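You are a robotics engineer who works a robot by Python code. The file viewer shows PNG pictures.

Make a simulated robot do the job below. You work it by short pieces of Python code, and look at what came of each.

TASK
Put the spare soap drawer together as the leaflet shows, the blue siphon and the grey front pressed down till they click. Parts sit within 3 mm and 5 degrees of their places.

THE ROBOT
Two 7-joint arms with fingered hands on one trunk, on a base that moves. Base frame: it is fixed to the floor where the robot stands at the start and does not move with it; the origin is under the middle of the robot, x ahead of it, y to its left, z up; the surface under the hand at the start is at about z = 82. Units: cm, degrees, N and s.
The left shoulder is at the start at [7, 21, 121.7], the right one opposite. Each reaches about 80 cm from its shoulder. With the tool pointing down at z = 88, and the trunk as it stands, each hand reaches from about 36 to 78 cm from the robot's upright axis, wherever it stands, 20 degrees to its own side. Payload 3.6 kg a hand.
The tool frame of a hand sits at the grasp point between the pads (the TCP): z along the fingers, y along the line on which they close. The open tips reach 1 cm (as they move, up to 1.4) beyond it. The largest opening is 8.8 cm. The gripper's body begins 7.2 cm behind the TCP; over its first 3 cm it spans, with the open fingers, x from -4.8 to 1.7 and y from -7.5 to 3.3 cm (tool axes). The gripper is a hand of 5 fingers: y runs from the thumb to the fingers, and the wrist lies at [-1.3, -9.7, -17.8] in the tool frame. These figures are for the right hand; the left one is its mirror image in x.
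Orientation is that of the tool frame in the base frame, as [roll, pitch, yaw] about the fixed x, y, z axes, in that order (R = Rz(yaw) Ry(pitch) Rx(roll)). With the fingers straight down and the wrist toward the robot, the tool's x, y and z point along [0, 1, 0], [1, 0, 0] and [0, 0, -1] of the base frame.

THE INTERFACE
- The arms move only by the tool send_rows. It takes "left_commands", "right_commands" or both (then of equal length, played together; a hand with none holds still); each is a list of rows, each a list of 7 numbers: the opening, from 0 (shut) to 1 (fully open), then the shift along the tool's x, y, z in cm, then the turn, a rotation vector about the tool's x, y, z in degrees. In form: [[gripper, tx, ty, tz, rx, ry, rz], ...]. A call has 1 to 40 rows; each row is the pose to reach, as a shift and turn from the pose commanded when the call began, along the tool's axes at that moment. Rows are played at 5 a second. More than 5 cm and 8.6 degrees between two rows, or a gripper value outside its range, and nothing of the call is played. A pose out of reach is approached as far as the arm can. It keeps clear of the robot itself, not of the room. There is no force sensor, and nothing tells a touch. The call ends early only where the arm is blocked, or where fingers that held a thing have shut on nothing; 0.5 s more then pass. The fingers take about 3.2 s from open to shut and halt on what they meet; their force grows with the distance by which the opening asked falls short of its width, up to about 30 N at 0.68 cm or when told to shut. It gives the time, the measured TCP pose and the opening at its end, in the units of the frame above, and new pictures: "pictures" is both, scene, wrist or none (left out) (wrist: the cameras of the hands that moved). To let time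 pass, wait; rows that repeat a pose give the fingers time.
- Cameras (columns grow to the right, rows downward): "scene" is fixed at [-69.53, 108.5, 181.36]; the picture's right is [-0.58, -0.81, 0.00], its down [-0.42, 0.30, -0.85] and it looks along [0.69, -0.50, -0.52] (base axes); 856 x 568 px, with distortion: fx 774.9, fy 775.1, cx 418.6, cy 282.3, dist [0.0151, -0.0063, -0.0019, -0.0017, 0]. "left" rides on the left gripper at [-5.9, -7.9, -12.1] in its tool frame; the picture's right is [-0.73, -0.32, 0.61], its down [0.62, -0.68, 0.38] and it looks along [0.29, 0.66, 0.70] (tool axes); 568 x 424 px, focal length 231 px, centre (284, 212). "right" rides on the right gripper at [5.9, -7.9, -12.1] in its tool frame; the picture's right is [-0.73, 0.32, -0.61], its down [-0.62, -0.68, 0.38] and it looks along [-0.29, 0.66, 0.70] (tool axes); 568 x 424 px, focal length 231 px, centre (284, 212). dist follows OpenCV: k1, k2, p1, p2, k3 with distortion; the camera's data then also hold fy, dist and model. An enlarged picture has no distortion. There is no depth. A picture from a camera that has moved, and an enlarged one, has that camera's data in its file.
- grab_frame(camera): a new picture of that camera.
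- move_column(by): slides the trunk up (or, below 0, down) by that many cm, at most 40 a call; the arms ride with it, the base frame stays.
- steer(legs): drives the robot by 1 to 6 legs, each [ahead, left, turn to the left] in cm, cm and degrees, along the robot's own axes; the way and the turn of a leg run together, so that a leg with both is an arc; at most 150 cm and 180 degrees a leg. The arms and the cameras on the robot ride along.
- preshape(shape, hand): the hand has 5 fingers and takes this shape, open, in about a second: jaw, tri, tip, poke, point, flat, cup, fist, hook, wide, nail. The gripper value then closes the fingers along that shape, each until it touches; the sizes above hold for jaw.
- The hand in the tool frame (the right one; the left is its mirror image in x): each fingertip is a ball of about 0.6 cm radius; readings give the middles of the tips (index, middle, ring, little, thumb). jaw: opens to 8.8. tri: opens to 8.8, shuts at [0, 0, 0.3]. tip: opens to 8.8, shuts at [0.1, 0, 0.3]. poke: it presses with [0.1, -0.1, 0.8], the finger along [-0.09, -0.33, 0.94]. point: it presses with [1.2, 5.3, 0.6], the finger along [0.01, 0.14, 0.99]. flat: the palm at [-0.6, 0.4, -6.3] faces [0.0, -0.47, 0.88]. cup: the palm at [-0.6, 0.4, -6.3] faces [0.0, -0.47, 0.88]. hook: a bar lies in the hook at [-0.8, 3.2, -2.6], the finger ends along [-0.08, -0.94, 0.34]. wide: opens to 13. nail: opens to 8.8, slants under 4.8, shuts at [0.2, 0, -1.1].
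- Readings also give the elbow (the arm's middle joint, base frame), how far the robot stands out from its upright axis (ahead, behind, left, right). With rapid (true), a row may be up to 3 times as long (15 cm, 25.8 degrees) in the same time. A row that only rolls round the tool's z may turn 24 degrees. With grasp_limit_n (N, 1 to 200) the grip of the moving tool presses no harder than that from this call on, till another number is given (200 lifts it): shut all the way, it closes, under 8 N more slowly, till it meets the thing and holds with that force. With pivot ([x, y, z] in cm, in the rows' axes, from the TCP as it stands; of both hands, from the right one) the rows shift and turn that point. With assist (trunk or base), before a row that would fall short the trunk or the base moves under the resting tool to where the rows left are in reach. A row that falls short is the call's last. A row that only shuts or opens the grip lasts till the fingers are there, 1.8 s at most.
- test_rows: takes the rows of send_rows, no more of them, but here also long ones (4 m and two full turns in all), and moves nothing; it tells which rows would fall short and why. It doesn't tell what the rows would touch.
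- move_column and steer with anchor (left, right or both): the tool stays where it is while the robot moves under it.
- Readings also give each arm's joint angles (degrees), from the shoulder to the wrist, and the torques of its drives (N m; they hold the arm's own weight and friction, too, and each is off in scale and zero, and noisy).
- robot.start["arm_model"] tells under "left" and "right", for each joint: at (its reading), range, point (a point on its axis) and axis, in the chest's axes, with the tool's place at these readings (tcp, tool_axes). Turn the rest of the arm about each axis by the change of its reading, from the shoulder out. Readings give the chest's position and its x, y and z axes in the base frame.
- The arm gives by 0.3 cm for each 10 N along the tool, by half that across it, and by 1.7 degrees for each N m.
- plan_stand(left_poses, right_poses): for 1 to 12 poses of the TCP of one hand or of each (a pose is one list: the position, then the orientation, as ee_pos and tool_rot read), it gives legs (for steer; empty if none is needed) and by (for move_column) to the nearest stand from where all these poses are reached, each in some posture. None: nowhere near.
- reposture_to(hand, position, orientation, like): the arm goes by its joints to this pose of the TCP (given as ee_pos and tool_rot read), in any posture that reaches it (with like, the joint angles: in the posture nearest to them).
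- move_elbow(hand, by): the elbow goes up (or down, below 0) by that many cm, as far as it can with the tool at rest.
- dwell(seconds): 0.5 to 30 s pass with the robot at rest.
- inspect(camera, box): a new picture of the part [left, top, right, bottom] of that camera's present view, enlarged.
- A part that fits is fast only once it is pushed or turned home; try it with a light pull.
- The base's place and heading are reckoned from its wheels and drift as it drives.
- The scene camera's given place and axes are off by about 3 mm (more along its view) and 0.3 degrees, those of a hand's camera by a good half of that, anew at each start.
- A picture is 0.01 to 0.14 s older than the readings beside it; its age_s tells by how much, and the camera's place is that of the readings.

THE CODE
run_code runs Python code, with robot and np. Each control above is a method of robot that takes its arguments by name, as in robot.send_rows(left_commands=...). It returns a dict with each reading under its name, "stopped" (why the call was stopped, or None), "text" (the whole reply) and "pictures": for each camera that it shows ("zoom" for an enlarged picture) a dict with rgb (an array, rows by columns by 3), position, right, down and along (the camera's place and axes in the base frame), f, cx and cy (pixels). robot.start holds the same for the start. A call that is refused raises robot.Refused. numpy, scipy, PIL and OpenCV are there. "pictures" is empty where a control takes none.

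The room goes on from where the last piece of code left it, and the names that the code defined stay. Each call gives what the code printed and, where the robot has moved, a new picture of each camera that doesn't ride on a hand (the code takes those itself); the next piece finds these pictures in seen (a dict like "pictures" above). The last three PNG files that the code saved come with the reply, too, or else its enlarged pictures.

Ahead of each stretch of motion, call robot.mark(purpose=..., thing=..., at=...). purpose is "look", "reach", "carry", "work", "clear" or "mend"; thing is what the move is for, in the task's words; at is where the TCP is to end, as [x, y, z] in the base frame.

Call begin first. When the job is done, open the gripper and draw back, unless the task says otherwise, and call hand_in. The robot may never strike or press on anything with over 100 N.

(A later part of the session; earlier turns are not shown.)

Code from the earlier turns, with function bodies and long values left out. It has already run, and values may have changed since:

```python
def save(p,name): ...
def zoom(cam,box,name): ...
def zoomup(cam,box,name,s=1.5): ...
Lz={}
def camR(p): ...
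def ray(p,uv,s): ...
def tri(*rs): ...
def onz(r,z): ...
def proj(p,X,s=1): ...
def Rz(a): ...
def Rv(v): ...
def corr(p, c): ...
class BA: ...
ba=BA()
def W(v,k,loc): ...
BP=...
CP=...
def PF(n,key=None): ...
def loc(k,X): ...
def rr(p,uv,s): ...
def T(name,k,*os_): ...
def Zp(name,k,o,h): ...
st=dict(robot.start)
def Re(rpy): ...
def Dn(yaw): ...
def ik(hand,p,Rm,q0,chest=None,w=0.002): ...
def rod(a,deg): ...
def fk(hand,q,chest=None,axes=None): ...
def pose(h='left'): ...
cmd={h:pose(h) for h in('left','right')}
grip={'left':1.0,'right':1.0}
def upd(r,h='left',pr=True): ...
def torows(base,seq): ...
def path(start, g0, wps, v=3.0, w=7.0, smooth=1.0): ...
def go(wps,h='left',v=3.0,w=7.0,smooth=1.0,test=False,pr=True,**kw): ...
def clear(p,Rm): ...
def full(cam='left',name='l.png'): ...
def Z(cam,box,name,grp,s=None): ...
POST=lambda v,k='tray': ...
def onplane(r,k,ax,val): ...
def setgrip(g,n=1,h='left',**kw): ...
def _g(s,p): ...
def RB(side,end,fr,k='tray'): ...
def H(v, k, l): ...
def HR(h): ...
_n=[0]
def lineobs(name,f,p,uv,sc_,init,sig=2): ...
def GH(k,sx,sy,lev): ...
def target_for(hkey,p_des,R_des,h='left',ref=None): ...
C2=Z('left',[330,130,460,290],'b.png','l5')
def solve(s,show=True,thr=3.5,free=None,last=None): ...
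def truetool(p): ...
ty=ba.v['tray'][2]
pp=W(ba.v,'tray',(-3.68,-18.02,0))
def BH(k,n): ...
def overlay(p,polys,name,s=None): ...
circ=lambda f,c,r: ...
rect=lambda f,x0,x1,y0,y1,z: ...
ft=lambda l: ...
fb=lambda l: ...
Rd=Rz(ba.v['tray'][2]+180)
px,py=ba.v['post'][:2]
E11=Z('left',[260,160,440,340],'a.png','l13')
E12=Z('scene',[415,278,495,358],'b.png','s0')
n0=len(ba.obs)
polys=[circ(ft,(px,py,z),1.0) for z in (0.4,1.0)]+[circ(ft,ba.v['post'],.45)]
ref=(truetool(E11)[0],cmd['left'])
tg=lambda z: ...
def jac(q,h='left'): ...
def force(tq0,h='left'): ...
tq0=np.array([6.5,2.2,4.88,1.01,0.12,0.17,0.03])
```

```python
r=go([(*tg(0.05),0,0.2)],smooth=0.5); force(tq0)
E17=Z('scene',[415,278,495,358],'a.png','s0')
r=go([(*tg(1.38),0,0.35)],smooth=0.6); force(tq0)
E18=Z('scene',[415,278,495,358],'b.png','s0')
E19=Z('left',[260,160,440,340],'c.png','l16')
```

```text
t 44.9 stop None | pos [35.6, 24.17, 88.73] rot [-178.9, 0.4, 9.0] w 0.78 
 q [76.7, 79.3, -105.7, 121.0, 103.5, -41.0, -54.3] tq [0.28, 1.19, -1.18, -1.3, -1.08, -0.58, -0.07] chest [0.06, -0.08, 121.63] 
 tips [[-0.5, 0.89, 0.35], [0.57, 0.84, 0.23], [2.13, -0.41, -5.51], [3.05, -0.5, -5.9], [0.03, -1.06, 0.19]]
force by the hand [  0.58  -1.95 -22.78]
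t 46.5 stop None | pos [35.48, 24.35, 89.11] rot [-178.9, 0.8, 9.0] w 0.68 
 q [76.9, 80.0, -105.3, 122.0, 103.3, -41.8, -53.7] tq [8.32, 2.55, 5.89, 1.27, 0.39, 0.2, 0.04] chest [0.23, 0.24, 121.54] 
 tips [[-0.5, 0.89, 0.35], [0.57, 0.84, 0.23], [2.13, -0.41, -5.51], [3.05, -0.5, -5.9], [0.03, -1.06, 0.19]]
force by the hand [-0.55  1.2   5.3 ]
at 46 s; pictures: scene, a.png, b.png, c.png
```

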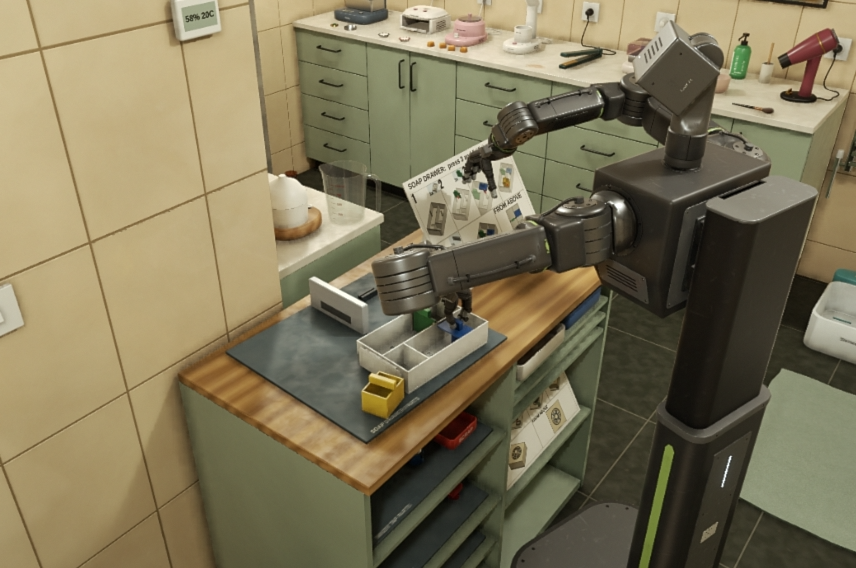

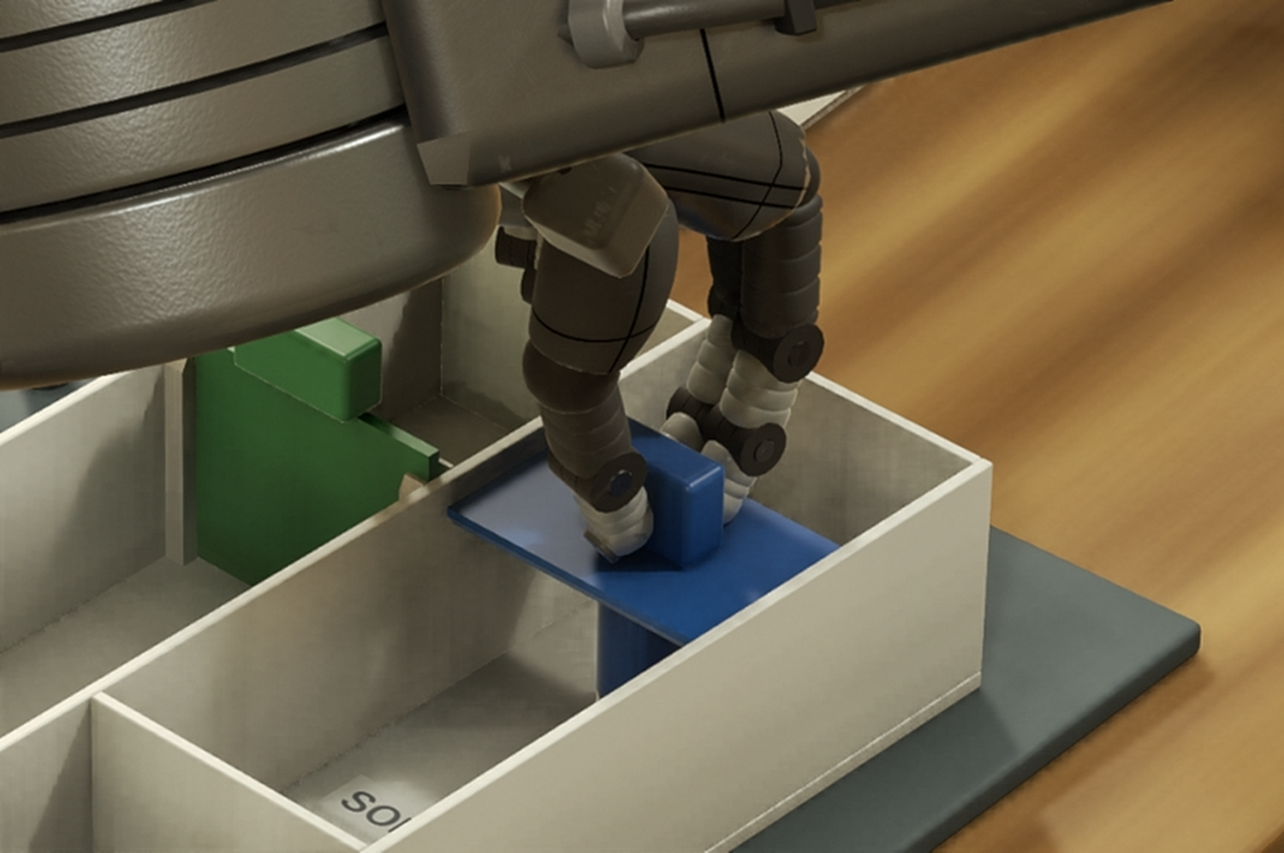

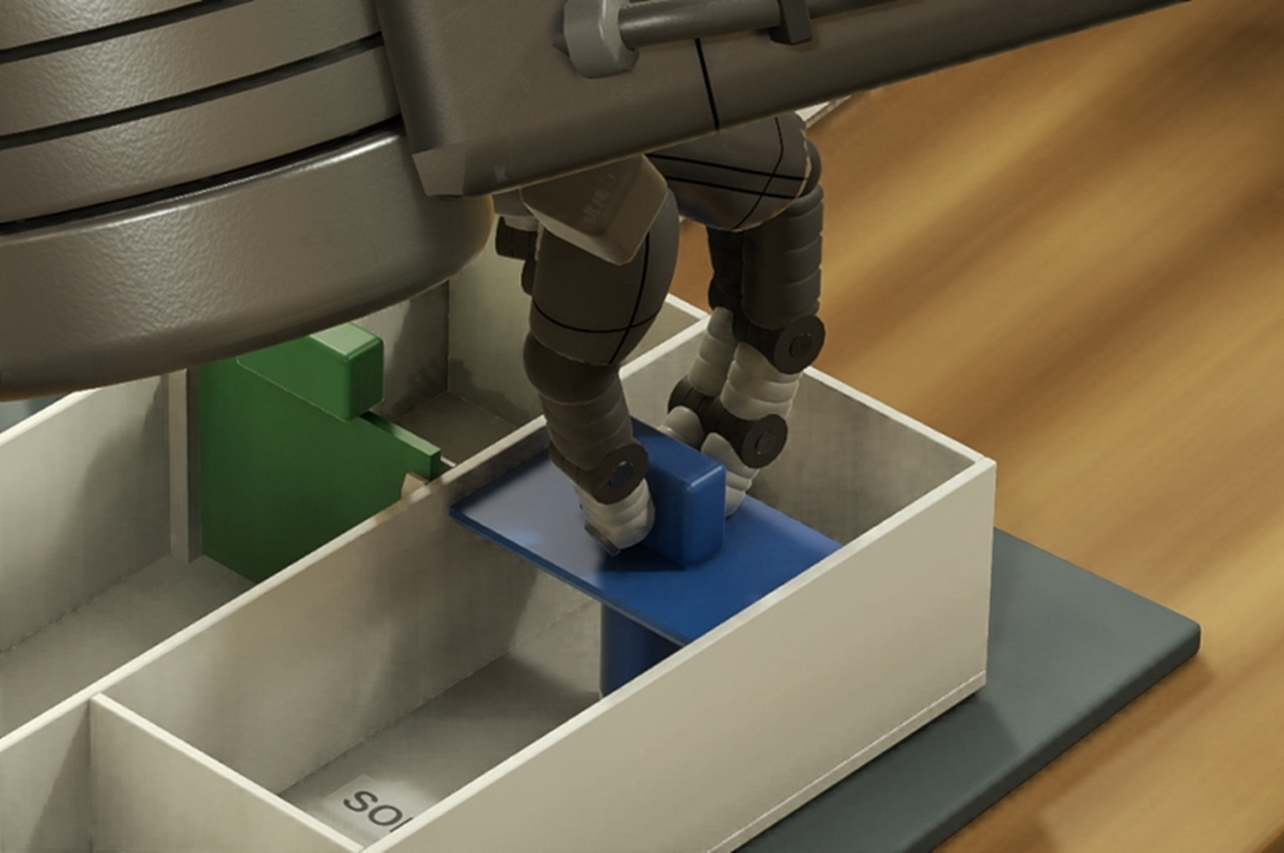

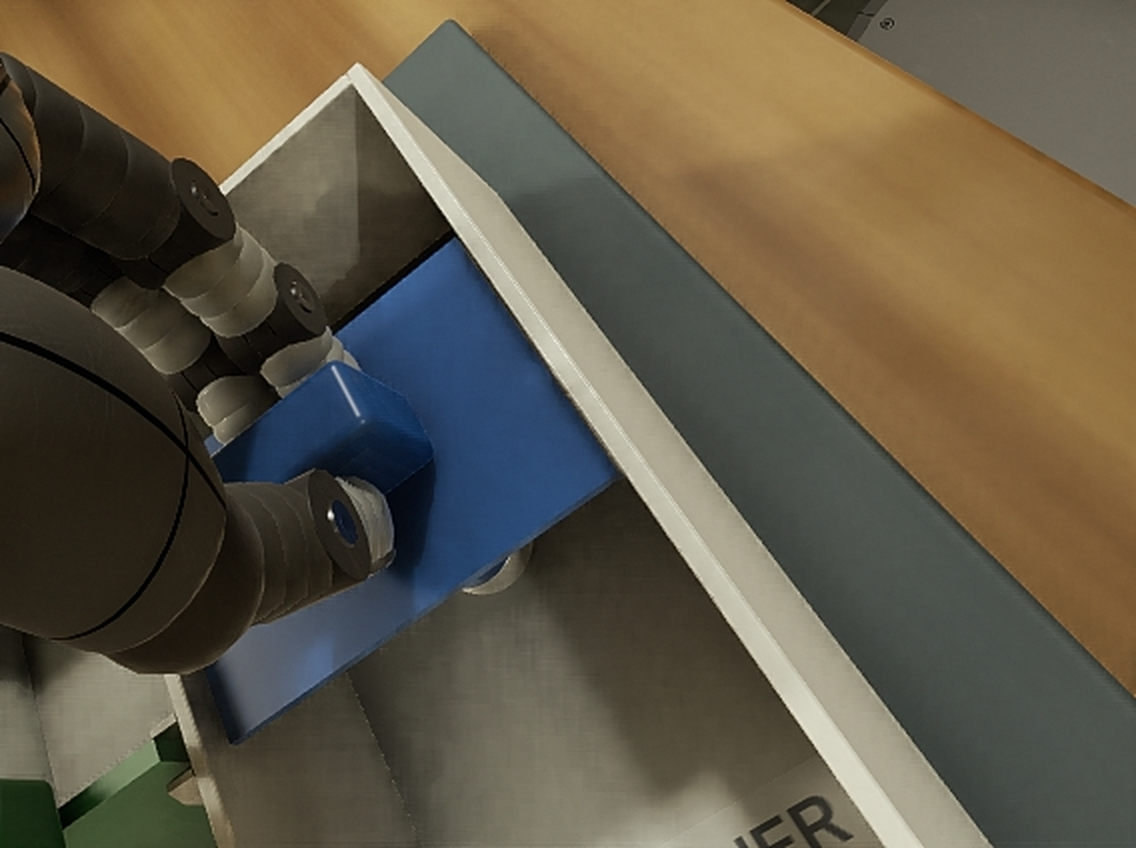

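```python
off=np.array([0.08,-0.1,-0.06]) # measured minus tracked command
p1,R1=tg(1.15)
cp=W(ba.v,'cup',(0,0,6.15))-off; cy=ba.v['cup'][2]
wps=[(p1+[0,0,4.5],R1,0.33,1.5),(cp+[0,0,4.2],Dn(cy),0.36),(cp+[0,0,2.2],Dn(cy),0.36,1.2),(cp,Dn(cy),0.32,0.9)]
cq=W(ba.v,'tray',(-3.675,-3.1,0))-off
w2=[(cp+[0,0,7],Dn(cy),0),(cq+[0,0,13.1],Dn(ty+90),0),(cq+[0,0,6.5],Dn(ty+90),0)]
go(wps+w2,test=True)
robot.mark(purpose='clear',thing='blue siphon',at=list(map(float,p1+[0,0,4])))
r=upd(robot.send_rows(left_commands=torows(cmd['left'],[(p1,R1,0),(p1,R1,0.3)]))); cmd['left']=(p1,R1); grip['left']=0.3
robot.mark(purpose='reach',thing='yellow cup',at=list(map(float,cp)))
t=robot.test_rows(left_commands=torows(cmd['left'],path(cmd['left'],grip['left'],wps)))['text']; print(t)
if 'would fall short' not in t:
    r=go(wps)
    F1=Z('left',[240,170,440,350],'a.png','l17')
    F2=Z('scene',[340,330,440,430],'b.png','s0')
    F3=Z('scene',[395,288,495,368],'c.png','s0')
```

```text
39 every row is in reach
left fingertips at the last pose, as now bent (base frame): [[34.0, 38.5, 88.9], [33.8, 39.7, 88.9], [32.2, 40.9, 94.7], [31.9, 41.9, 95.1], [32.0, 38.7, 89.0]]
t 48.3 stop None | pos [35.49, 24.21, 89.07] rot [-178.9, 0.8, 9.0] w 2.64 
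 q [76.8, 79.8, -105.3, 121.8, 103.1, -41.6, -53.6] tq [7.28, 2.09, 5.07, 1.29, 0.21, 0.18, 0.04] chest [0.23, 0.22, 121.55] 
 tips [[-0.8, 1.88, 0.28], [0.7, 1.97, 0.36], [2.13, -0.58, -4.75], [3.02, -0.69, -5.29], [0.01, -2.02, 0.2]]
every row is in reach
left fingertips at the last pose, as now bent (base frame): [[29.1, 45.2, 88.6], [30.3, 45.9, 88.5], [30.4, 48.7, 93.6], [31.2, 49.3, 94.2], [27.9, 49.0, 88.7]]
t 52.6 stop None | pos [28.76, 47.14, 88.95] rot [-179.9, 0.0, 28.0] w 2.9 
 q [81.1, 107.3, -111.8, 101.9, 130.1, -52.7, -92.4] tq [2.15, 1.91, 5.26, 0.17, 0.29, -0.07, 0.05] chest [0.26, 0.21, 121.71] 
 tips [[-0.74, 1.98, 0.46], [0.69, 2.02, 0.33], [2.13, -0.58, -4.75], [2.96, -0.72, -5.15], [-0.08, -2.03, 0.24]]
at 53 s; pictures: scene, a.png, b.png, c.png
```

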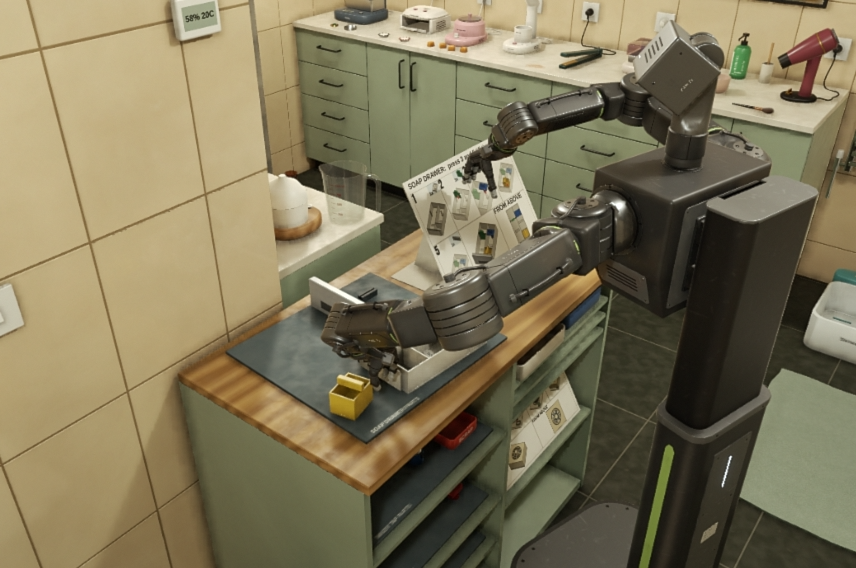

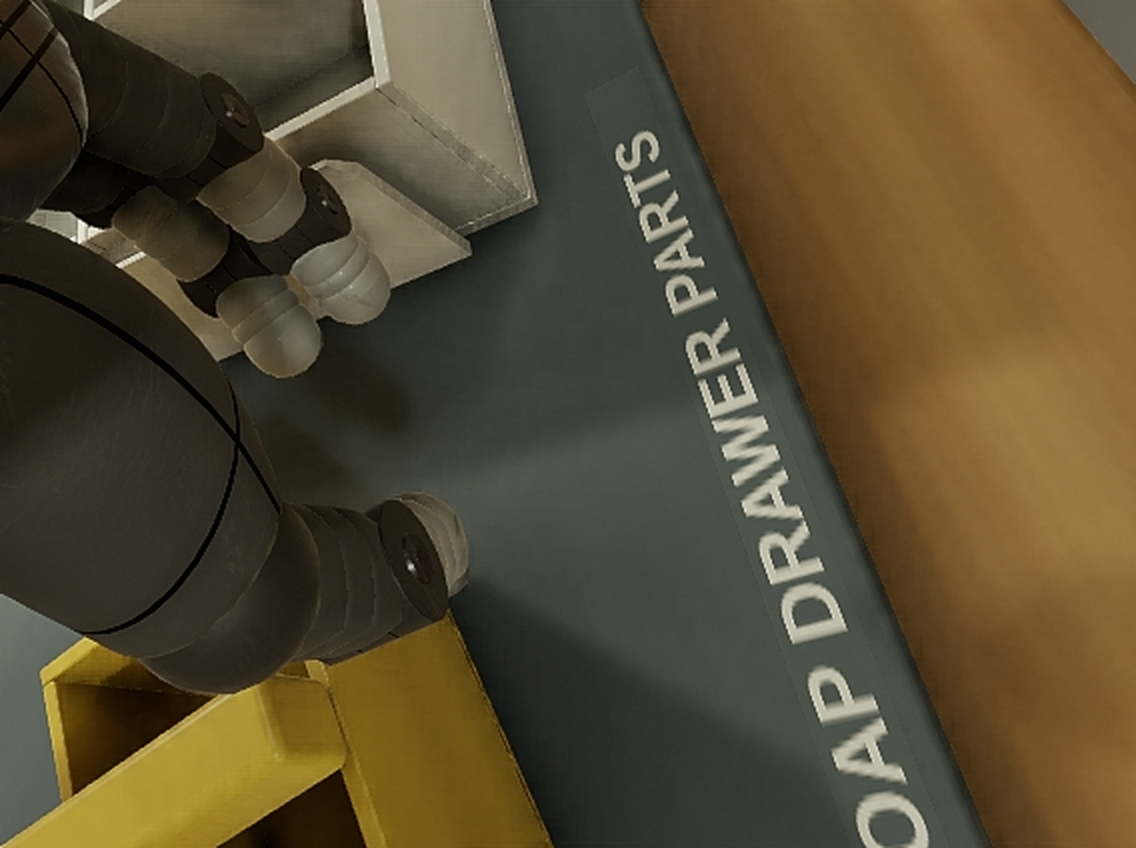

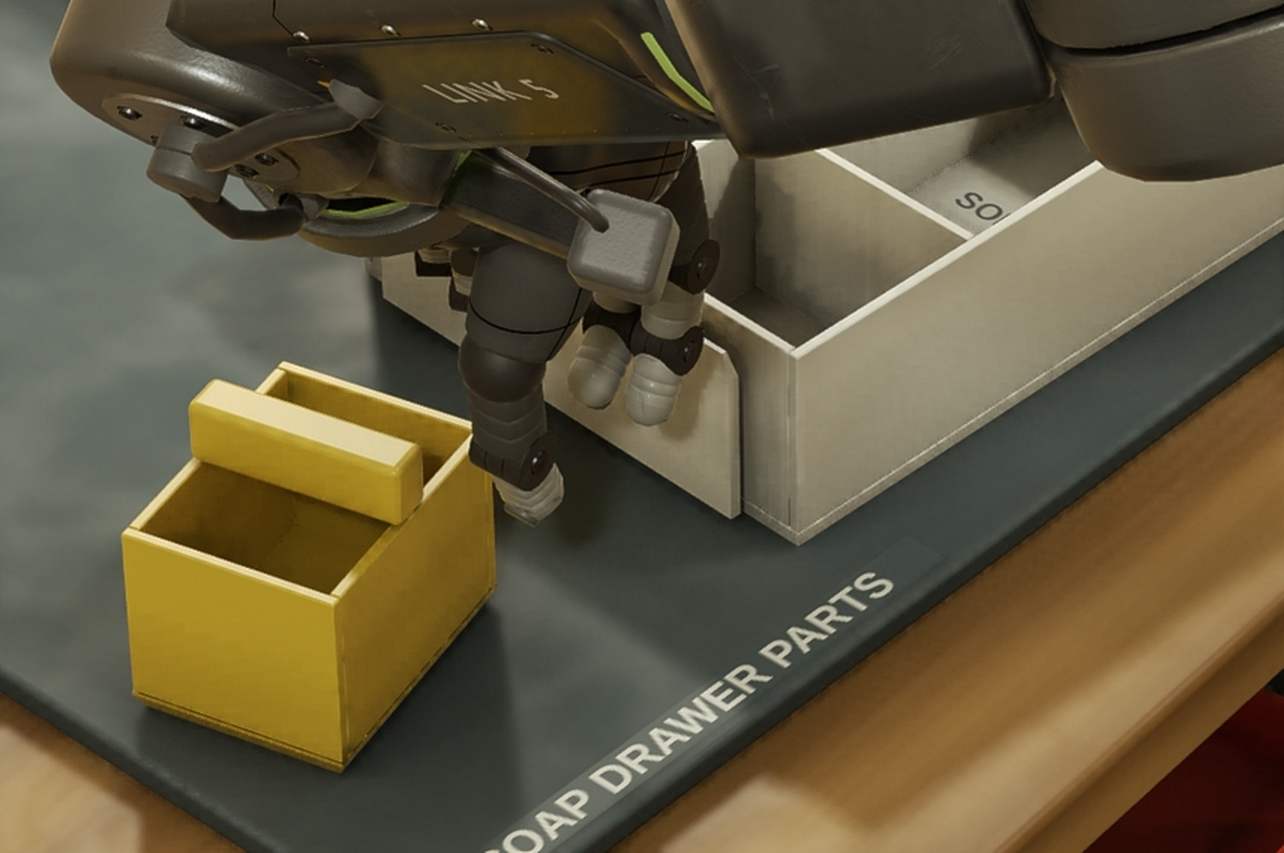

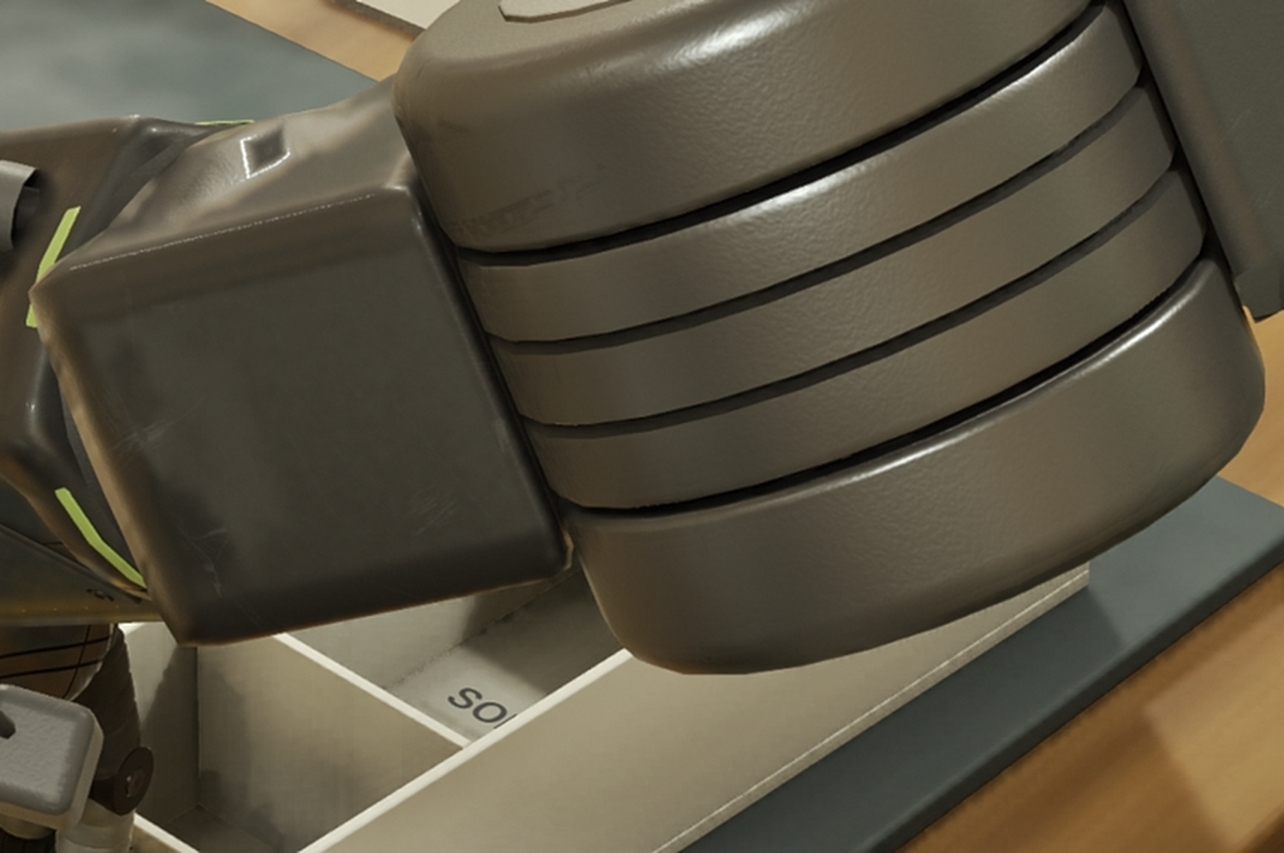

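```python
for s in path((p1,R1),0.3,wps): print(s[0],round(s[2],2))
print(r['text'])
n0=len(ba.obs); ba.ufix=_n[0]
ba.add('cup2',[30,54,27]); ba.add('tray2',ba.v['tray'])
for k,p,uv,sc_ in [('C1',F2,(283,361),1.5),('C3',F2,(333,604),1.5),('C4',F2,(121,533),1.5),('C1',F1,(39,671),2)]: ba.pt(k,PF(k,'cup2'),p,uv,sc_)
for k,p,uv,sc_ in [('T2',F2,(797,358),1.5),('T2b',F2,(799,545),1.5),('T2',F1,(390,82),2),('T2b',F1,(538,204),2),('T4b',F3,(1088,582),1.5),('Tin2',F2,(968,240),1.5)]: ba.pt(k,PF(k,'tray2'),p,uv,sc_)
fr=['cup2','tray2','g_l17']; ba.solve(show=fr,free=fr,last=n0); print(ba.v['cup'],ba.v['tray'])
pf=full()
```

```text
[35.47 24.34 89.18] 0.3
[35.47 24.34 89.84] 0.31
[35.47 24.34 91.1 ] 0.31
[35.43 24.49 92.45] 0.32
[35.11 25.54 93.31] 0.33
[34.42 27.85 93.49] 0.33
[33.62 30.57 93.45] 0.34
[32.8  33.3  93.41] 0.34
[31.99 36.04 93.36] 0.35
[31.18 38.78 93.31] 0.35
[30.36 41.52 93.26] 0.35
[29.56 44.21 93.2 ] 0.36
[28.92 46.36 92.92] 0.36
[28.67 47.19 92.12] 0.36
[28.65 47.28 91.1 ] 0.35
[28.65 47.28 90.19] 0.34
[28.65 47.28 89.43] 0.33
[28.65 47.28 89.03] 0.32
[28.65 47.28 88.96] 0.32
t: 52.6
left_ee_pos: [28.76, 47.14, 88.95]
left_tool_rot: [-179.9, 0.0, 28.0]
left_gripper_width: 2.9
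left_shape: tri
left_fingertips: [[-0.74, 1.98, 0.46], [0.69, 2.02, 0.33], [2.13, -0.58, -4.75], [2.96, -0.72, -5.15], [-0.08, -2.03, 0.24]]
left_joint angles: [81.1, 107.3, -111.8, 101.9, 130.1, -52.7, -92.4]
left_joint torques: [2.15, 1.91, 5.26, 0.17, 0.29, -0.07, 0.05]
left_elbow: [-0.12, 50.95, 121.82]
right_ee_pos: [54.42, 3.34, 107.54]
right_tool_rot: [-179.9, 0.1, 90.0]
right_gripper_width: 8.77
right_shape: jaw
right_fingertips: [[0.54, 4.91, 0.24], [-0.89, 4.97, 0.32], [-2.32, 5.02, 0.04], [-3.56, 4.73, -1.61], [0.04, -4.99, 0.09]]
right_joint angles: [100.7, 15.3, -95.9, 96.6, 63.0, -80.9, 84.9]
right_joint torques: [14.38, -0.45, 6.81, -1.41, -0.52, 0.02, 0.0]
right_elbow: [36.97, -26.53, 127.14]
left joints allow a turn about the tool's z of: [50.0, -40.0]
trunk travel left (down, up): [-75.3, 18.7]
robot x, y, heading: [0.14, 0.05, -0.1]
stands out: [60.8, 26.7, 62.5, 31.8]
chest position: [0.26, 0.21, 121.71]
chest axes: [[1.0, 0.0, -0.002], [0.0, 1.0, -0.0018], [0.002, 0.0018, 1.0]]
rms 0.21918092329802796
cup2 [31.91 52.35 27.73] +- [0.04 0.03 0.36]
tray2 [36.01 42.65 10.17] +- [0.04 0.03 0.14]
g_l17 [-0.1   0.03 -0.02 -0.03 -0.05 -0.01] +- [0.05 0.05 0.07 0.11 0.12 0.11]
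[28.73 47.18 28.04] [35.99 42.61 10.53]
at 53 s; pictures: l.png
```

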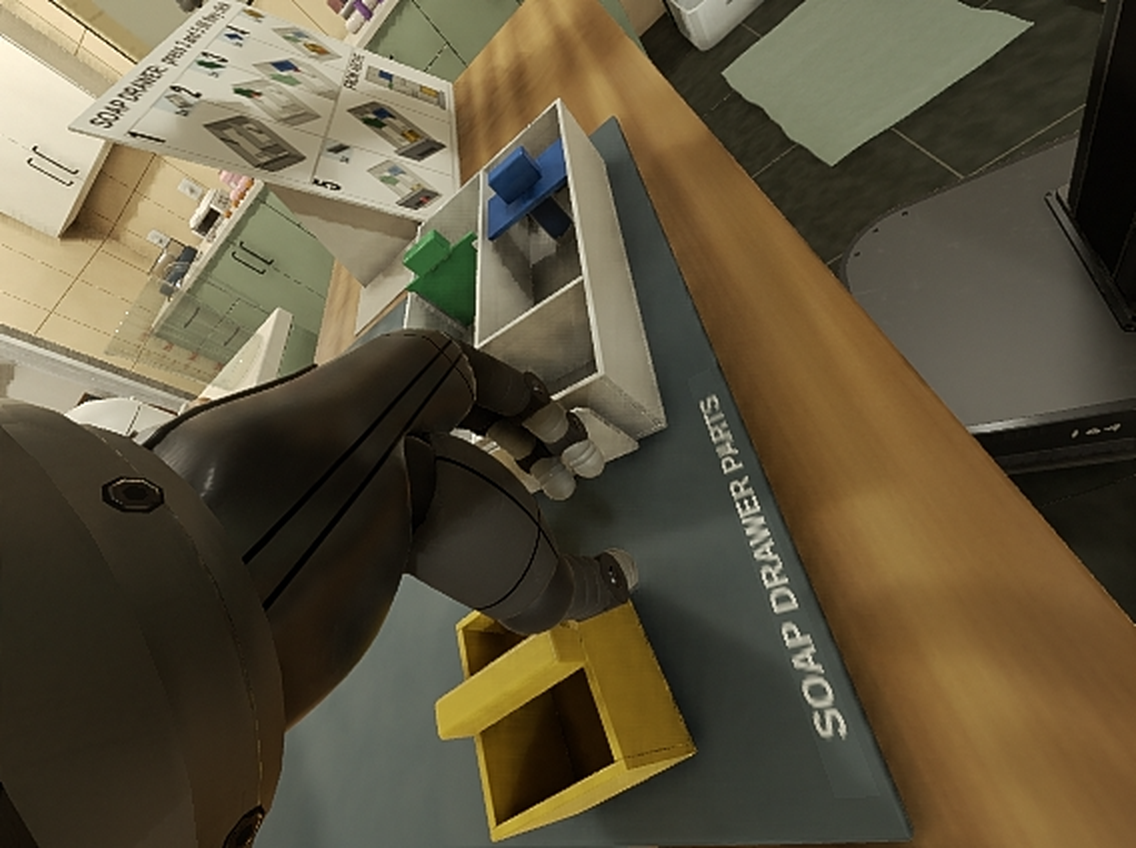

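```python
F4=Z('left',[200,40,360,200],'c.png','l17')
cp=W(ba.v,'cup2',(0,0,6.15))-off; cy=ba.v['cup2'][2]
p0,R0=cmd['left']
wps=[(p0+[0,0,3.0],R0,0.34,1.5),(cp+[0,0,3.0],Dn(cy),0.36,2),(cp,Dn(cy),0.32,0.9)]
robot.mark(purpose='mend',thing='yellow cup',at=list(map(float,cp)))
t=robot.test_rows(left_commands=torows(cmd['left'],path(cmd['left'],grip['left'],wps)))['text']; print(t)
if 'would fall short' not in t:
    r=go(wps)
    F5=Z('left',[240,170,440,350],'a.png','l18')
    F6=Z('scene',[310,340,400,430],'b.png','s0')
```

```text
every row is in reach
left fingertips at the last pose, as now bent (base frame): [[32.3, 50.3, 88.5], [33.5, 50.9, 88.6], [33.5, 53.9, 93.6], [34.3, 54.4, 94.1], [31.0, 54.2, 88.7]]
t 55.3 stop None | pos [31.92, 52.4, 88.93] rot [-179.9, 0.1, 28.0] w 2.74 
 q [81.1, 99.4, -111.1, 85.2, 137.4, -59.5, -100.0] tq [3.3, 1.94, 5.08, -0.64, 0.35, -0.09, 0.0] chest [0.29, 0.22, 121.71] 
 tips [[-0.74, 1.98, 0.46], [0.69, 2.02, 0.33], [2.13, -0.58, -4.75], [2.96, -0.72, -5.15], [-0.07, -2.12, 0.32]]
at 55 s; pictures: scene, c.png, a.png, b.png
```

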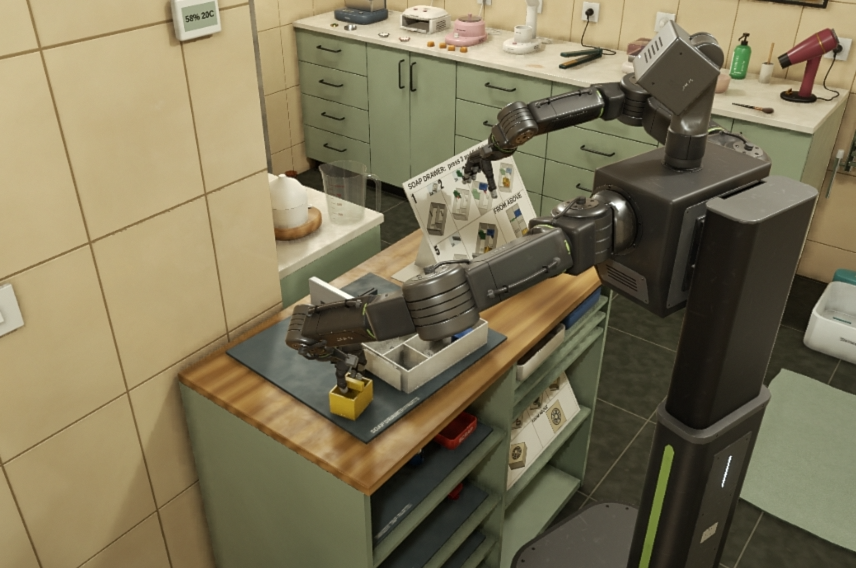

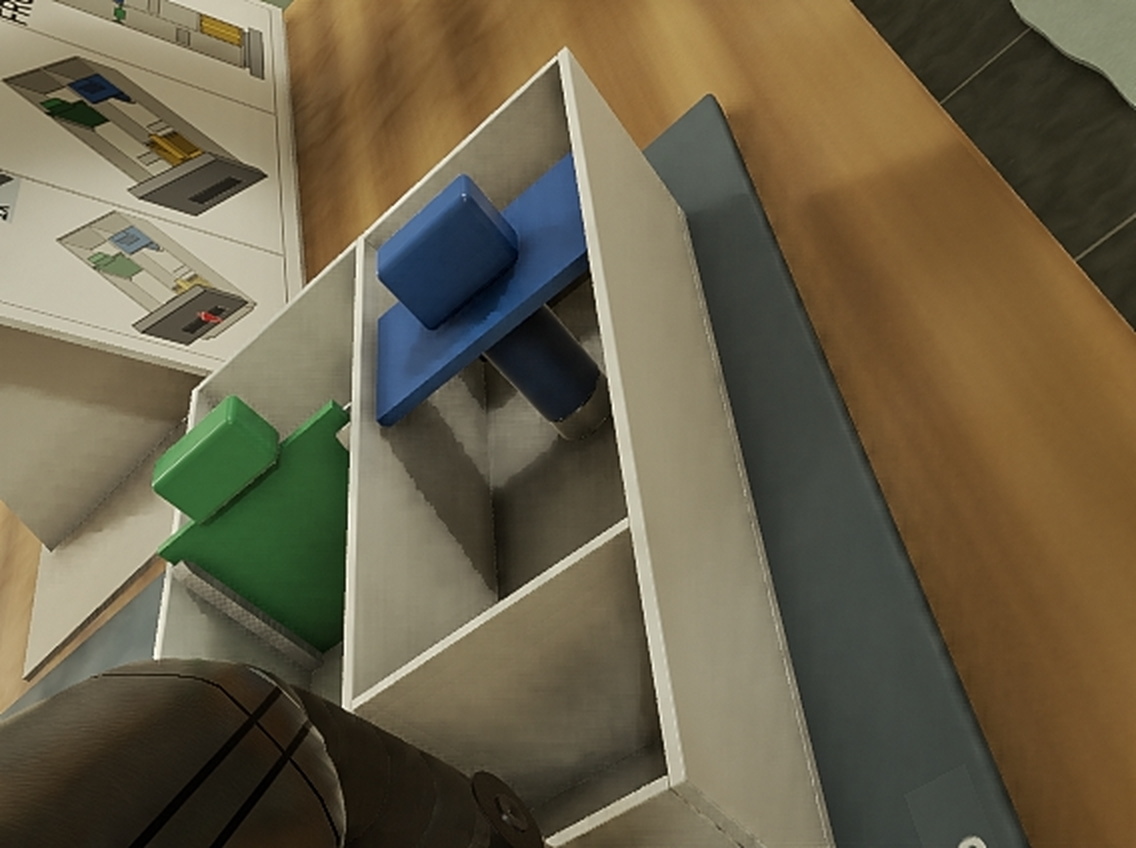

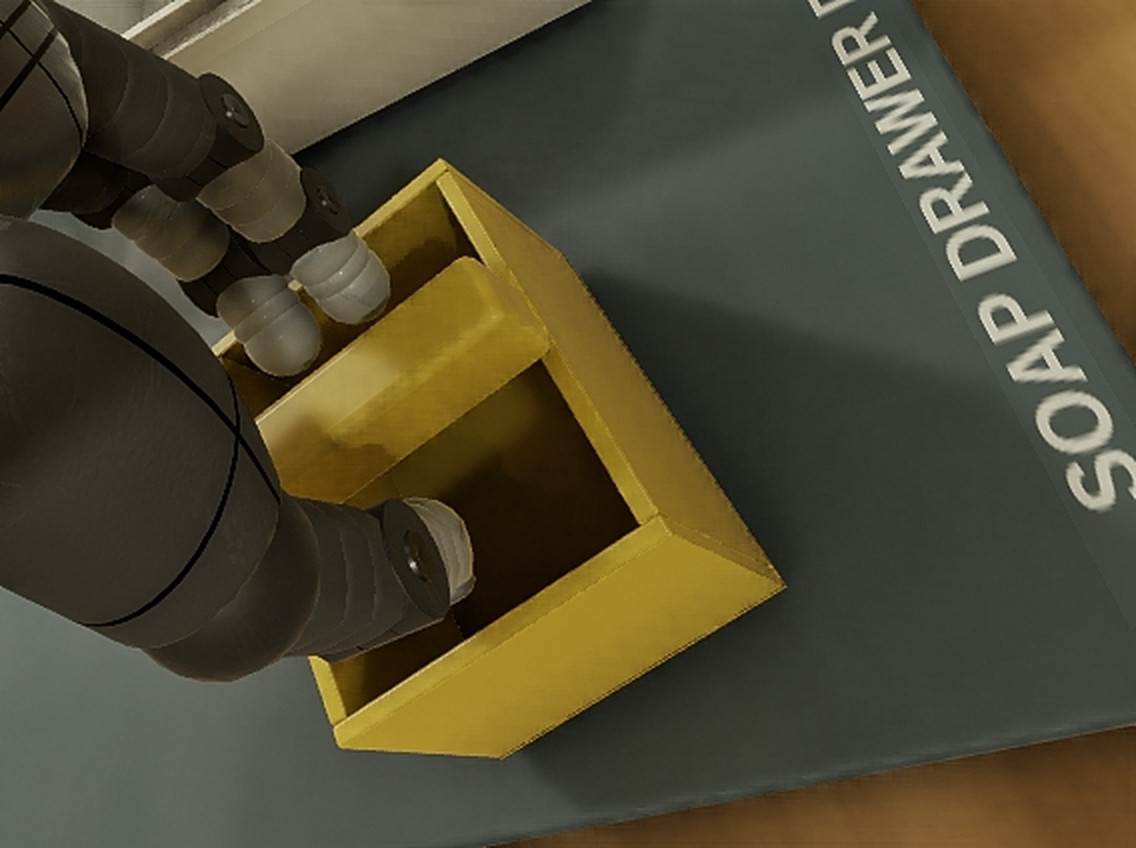

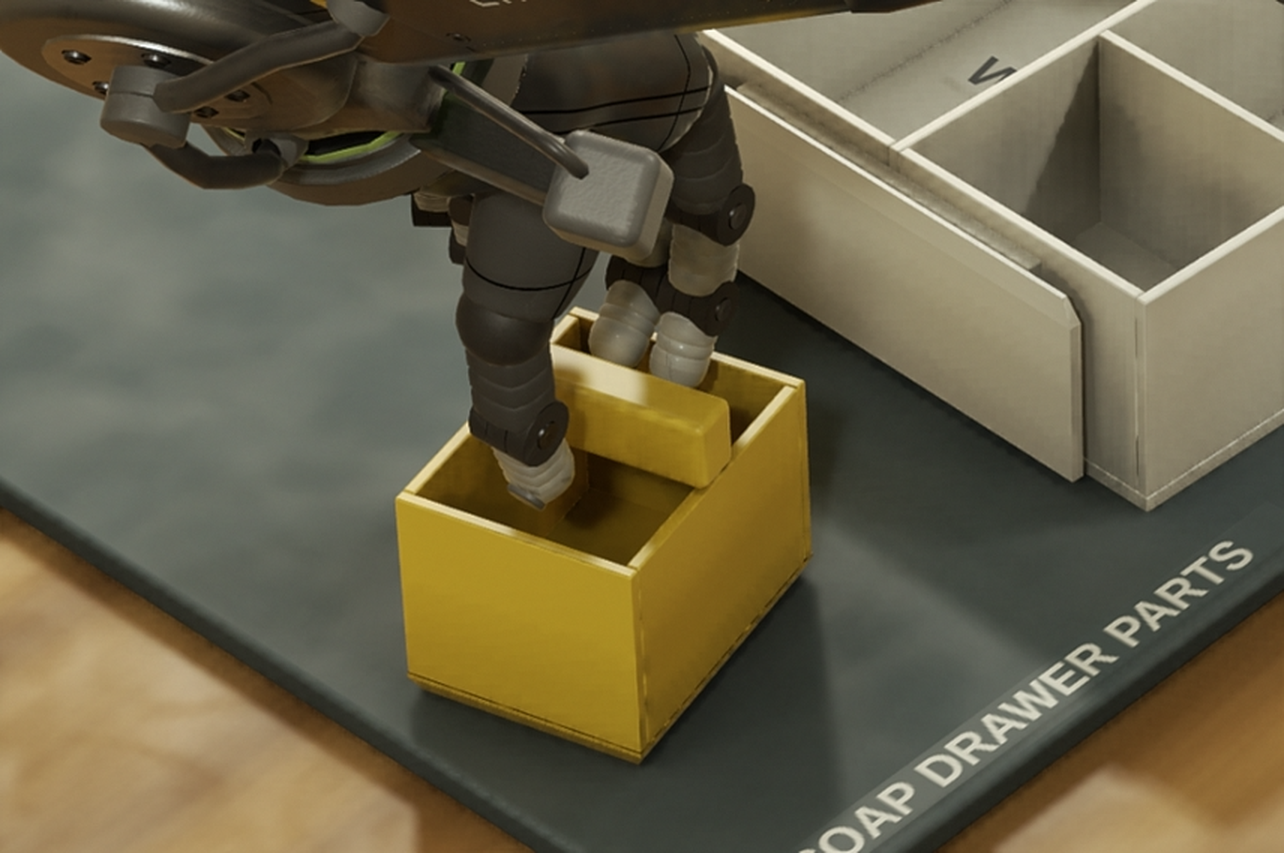

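```python
robot.mark(purpose='reach',thing='yellow cup',at=list(map(float,cp)))
r=setgrip(0,2,grasp_limit_n=10)
ty=ba.v['tray2'][2]; cq=W(ba.v,'tray2',(-3.675,-3.1,0))-off
wps=[(cp+[0,0,7.6],Dn(cy),0,2),(cq+[0,0,13.6],Dn(ty+90),0),(cq+[0,0,12.5],Dn(ty+90),0,0.8)]
t=robot.test_rows(left_commands=torows(cmd['left'],path(cmd['left'],grip['left'],wps)))['text']; print(t)
if 0.5<r['left_gripper_width']<1.4 and 'would fall short' not in t:
    robot.mark(purpose='carry',thing='yellow cup',at=list(map(float,cq+[0,0,6.5])))
    r=go(wps)
    F7=Z('left',[240,170,440,350],'a.png','l19')
    F8=Z('scene',[355,305,455,400],'b.png','s0')
    pf=full()
```

```text
t 57.3 stop None | pos [31.94, 52.39, 88.94] rot [-179.9, 0.0, 28.0] w 0.63 
 q [81.1, 99.4, -111.1, 85.3, 137.4, -59.5, -100.0] tq [3.5, 2.28, 5.06, -0.41, 0.28, -0.21, 0.04] chest [0.29, 0.22, 121.71] 
 tips [[-0.78, 0.9, 0.41], [0.77, 1.0, 0.27], [2.1, -0.66, -5.25], [3.07, -0.74, -5.65], [0.0, -1.07, 0.29]]
every row is in reach
left fingertips at the last pose, as now bent (base frame): [[33.9, 38.3, 94.8], [33.8, 39.9, 94.9], [32.0, 40.9, 100.4], [31.7, 41.9, 100.9], [31.9, 38.8, 95.0]]
t 61.4 stop None | pos [33.05, 38.97, 95.29] rot [-180.0, 0.2, 100.2] w 0.49 
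 q [77.2, 111.9, -102.1, 141.8, 40.3, -47.4, 59.9] tq [1.31, 2.15, 4.64, 1.28, -0.41, 0.17, 0.09] chest [0.27, 0.18, 121.76] 
 tips [[-0.78, 0.9, 0.41], [0.77, 1.0, 0.27], [2.13, -0.4, -5.47], [3.08, -0.54, -5.88], [-0.03, -1.1, 0.25]]
at 61 s; pictures: scene, a.png, b.png, l.png
```

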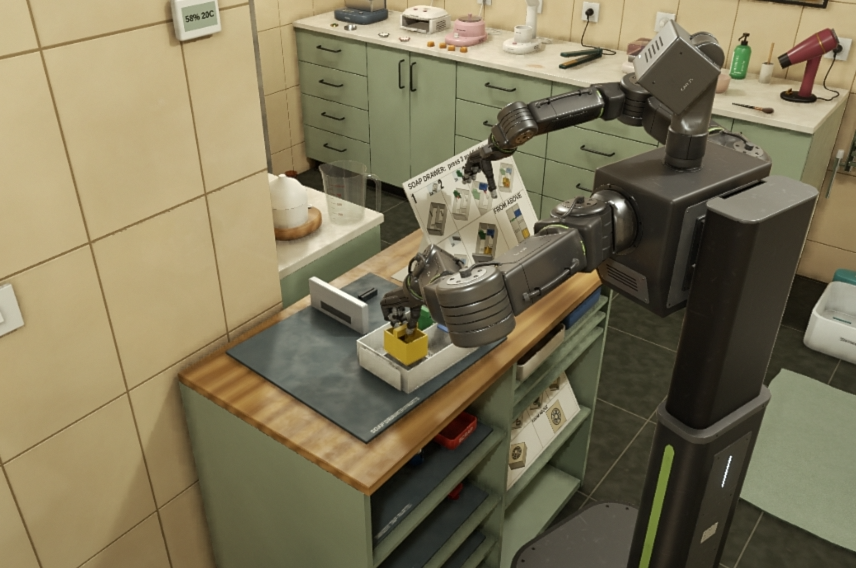

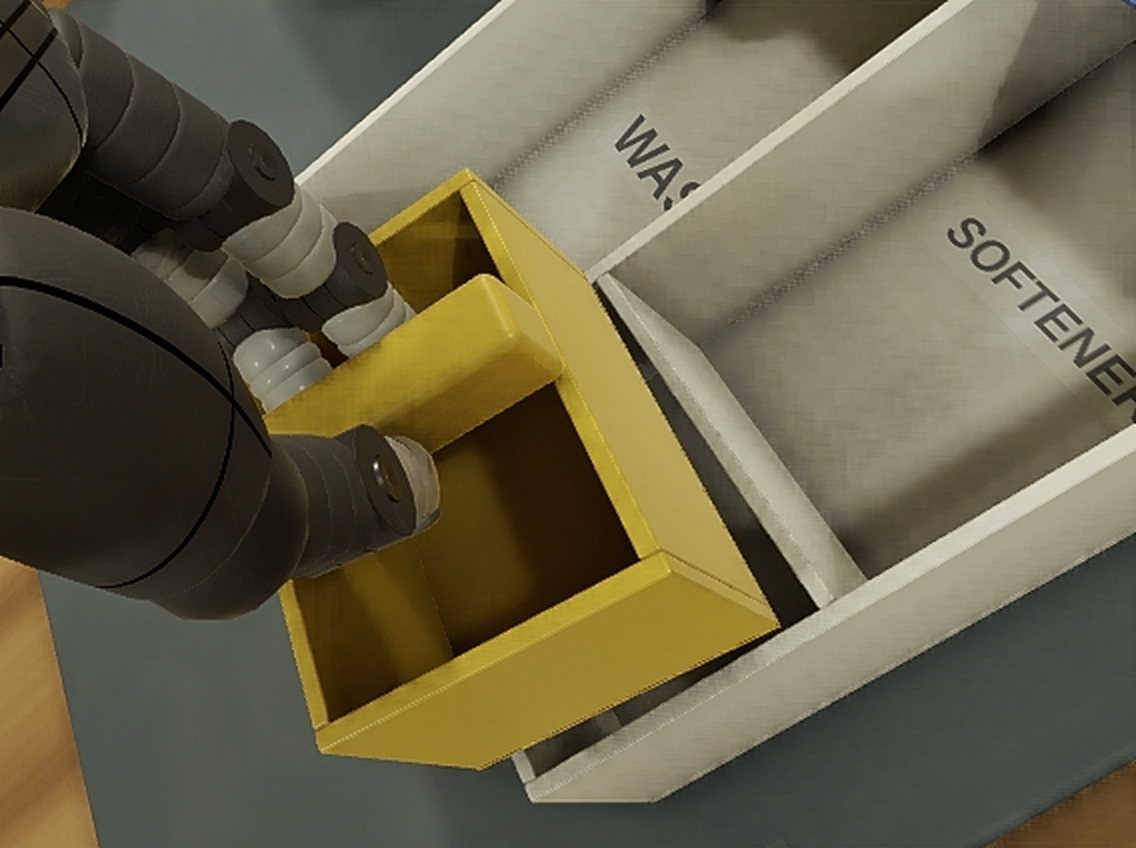

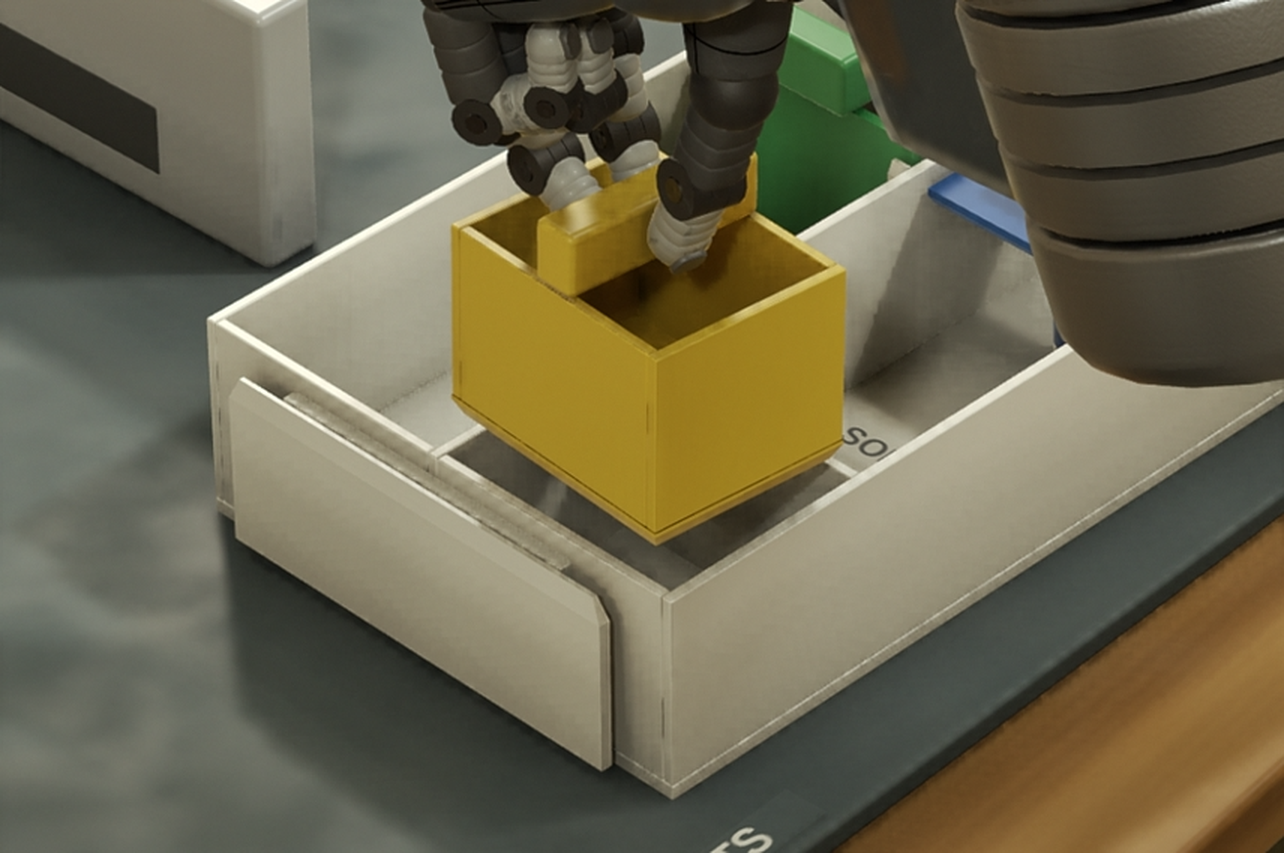

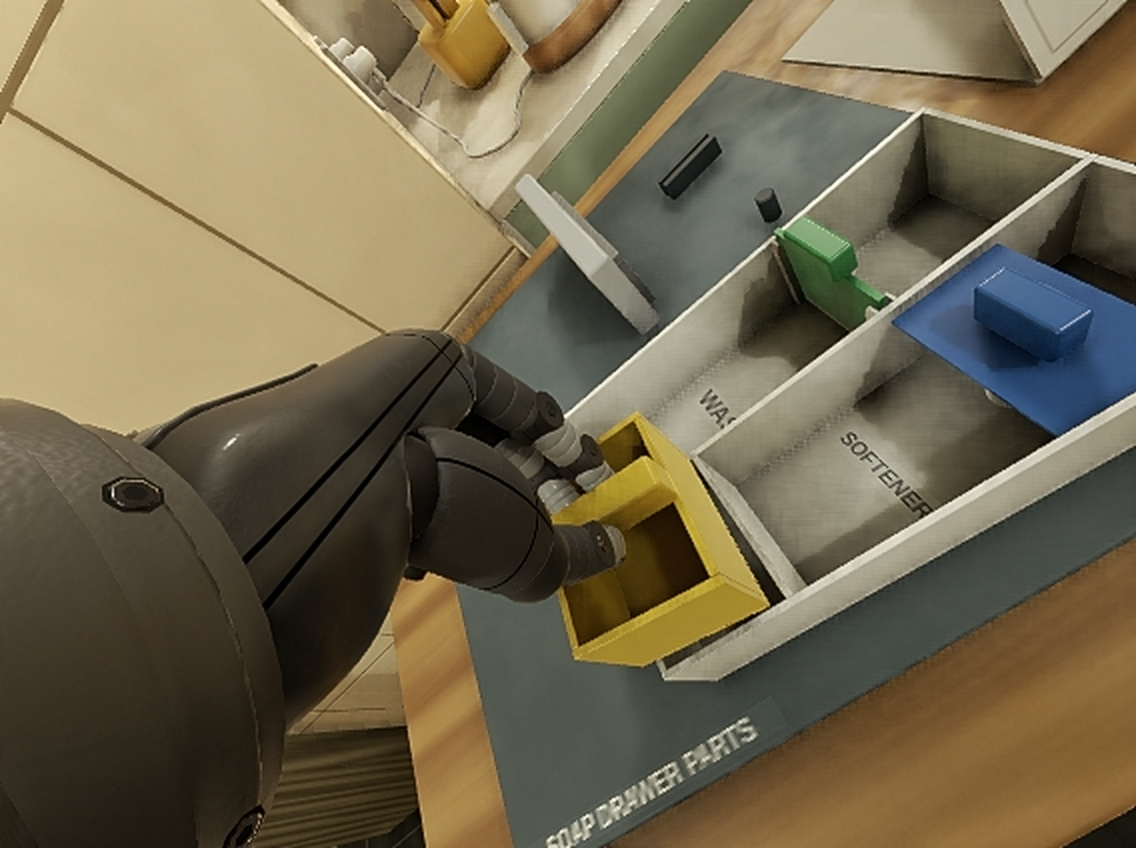

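```python
n0=len(ba.obs); ba.ufix=_n[0]
ba.add('cch',0.3,.15)
def CH(k,n):
    def f(v):
        l=list(CP[n[:2]](v['cd']))
        if n.endswith('l'): l[2]=v['cch'][0]
        return H(v,k,l)
    return f
ba.add('ch',list(cq+[0,0,6.3])+[95,0,0])
for n,p,uv,sc_ in [('C2',F7,(467,168),2),('C3',F7,(670,571),2),('C4',F7,(321,754),2),('C3l',F7,(781,627),2),('C4l',F7,(481,770),2),
  ('C4',F8,(656,359),1.5),('C3',F8,(846,269),1.5),('C1',F8,(451,226),1.5),('C4l',F8,(655,535),1.5),('C3l',F8,(843,442),1.5),('C1l',F8,(453,397),1.5)]: ba.pt('ch'+n,CH('ch',n),p,uv,sc_)
for k,p,uv,sc_ in [('T2',F7,(531,801),2),('T2b',F7,(654,802),2),('Tin',F7,(595,284),2),('Tin2',F7,(820,611),2),('T2',F8,(671,602),1.5),('T2b',F8,(673,799),1.5),('T1',F8,(207,319),1.5),('T1b',F8,(217,511),1.5),('Tin2',F8,(852,479),1.5),
   ('T4',F4,(565,46),2),('T2',F4,(686,781),2),('Tin2',F4,(630,525),2),('Tin',F4,(352,710),2),('T3',F4,(192,390),2)]: ba.pt(k,PF(k,'tray2'),p,uv,sc_)
fr=['ch','cch','cd','tray2','g_l19','g_l17']; ba.solve(show=fr,free=fr,last=n0-10)
print(ba.v['td'])
for n in CP: print(n,loc('tray2',CH('ch',n+'l')(ba.v)))
F9=Z('left',[240,70,360,180],'a.png','l19')
F10=Z('scene',[295,255,395,345],'b.png','s0')
```

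```text
rms 0.45113793219520987
cd [5.42 6.88 4.99] +- [0.02 0.03 0.03]
tray2 [36.   42.67 10.16] +- [0.02 0.02 0.08]
g_l17 [-0.1   0.05  0.02 -0.05 -0.02  0.02] +- [0.04 0.04 0.05 0.08 0.09 0.09]
cch [0.42] +- [0.05]
ch [32.82 39.04 89.13 95.92  0.97 -1.7 ] +- [0.03 0.03 0.05 0.22 0.27 0.27]
g_l19 [ 0.02 -0.05 -0.07 -0.01  0.03 -0.01] +- [0.04 0.04 0.06 0.1  0.11 0.11]
[14.98 23.98  5.46  5.89  0.29]
C1 [-0.13 -0.57  6.82]
C2 [-0.53 -5.98  6.66]
C3 [-7.39 -5.47  6.77]
C4 [-6.99 -0.07  6.94]
at 61 s; pictures: a.png, b.png
```

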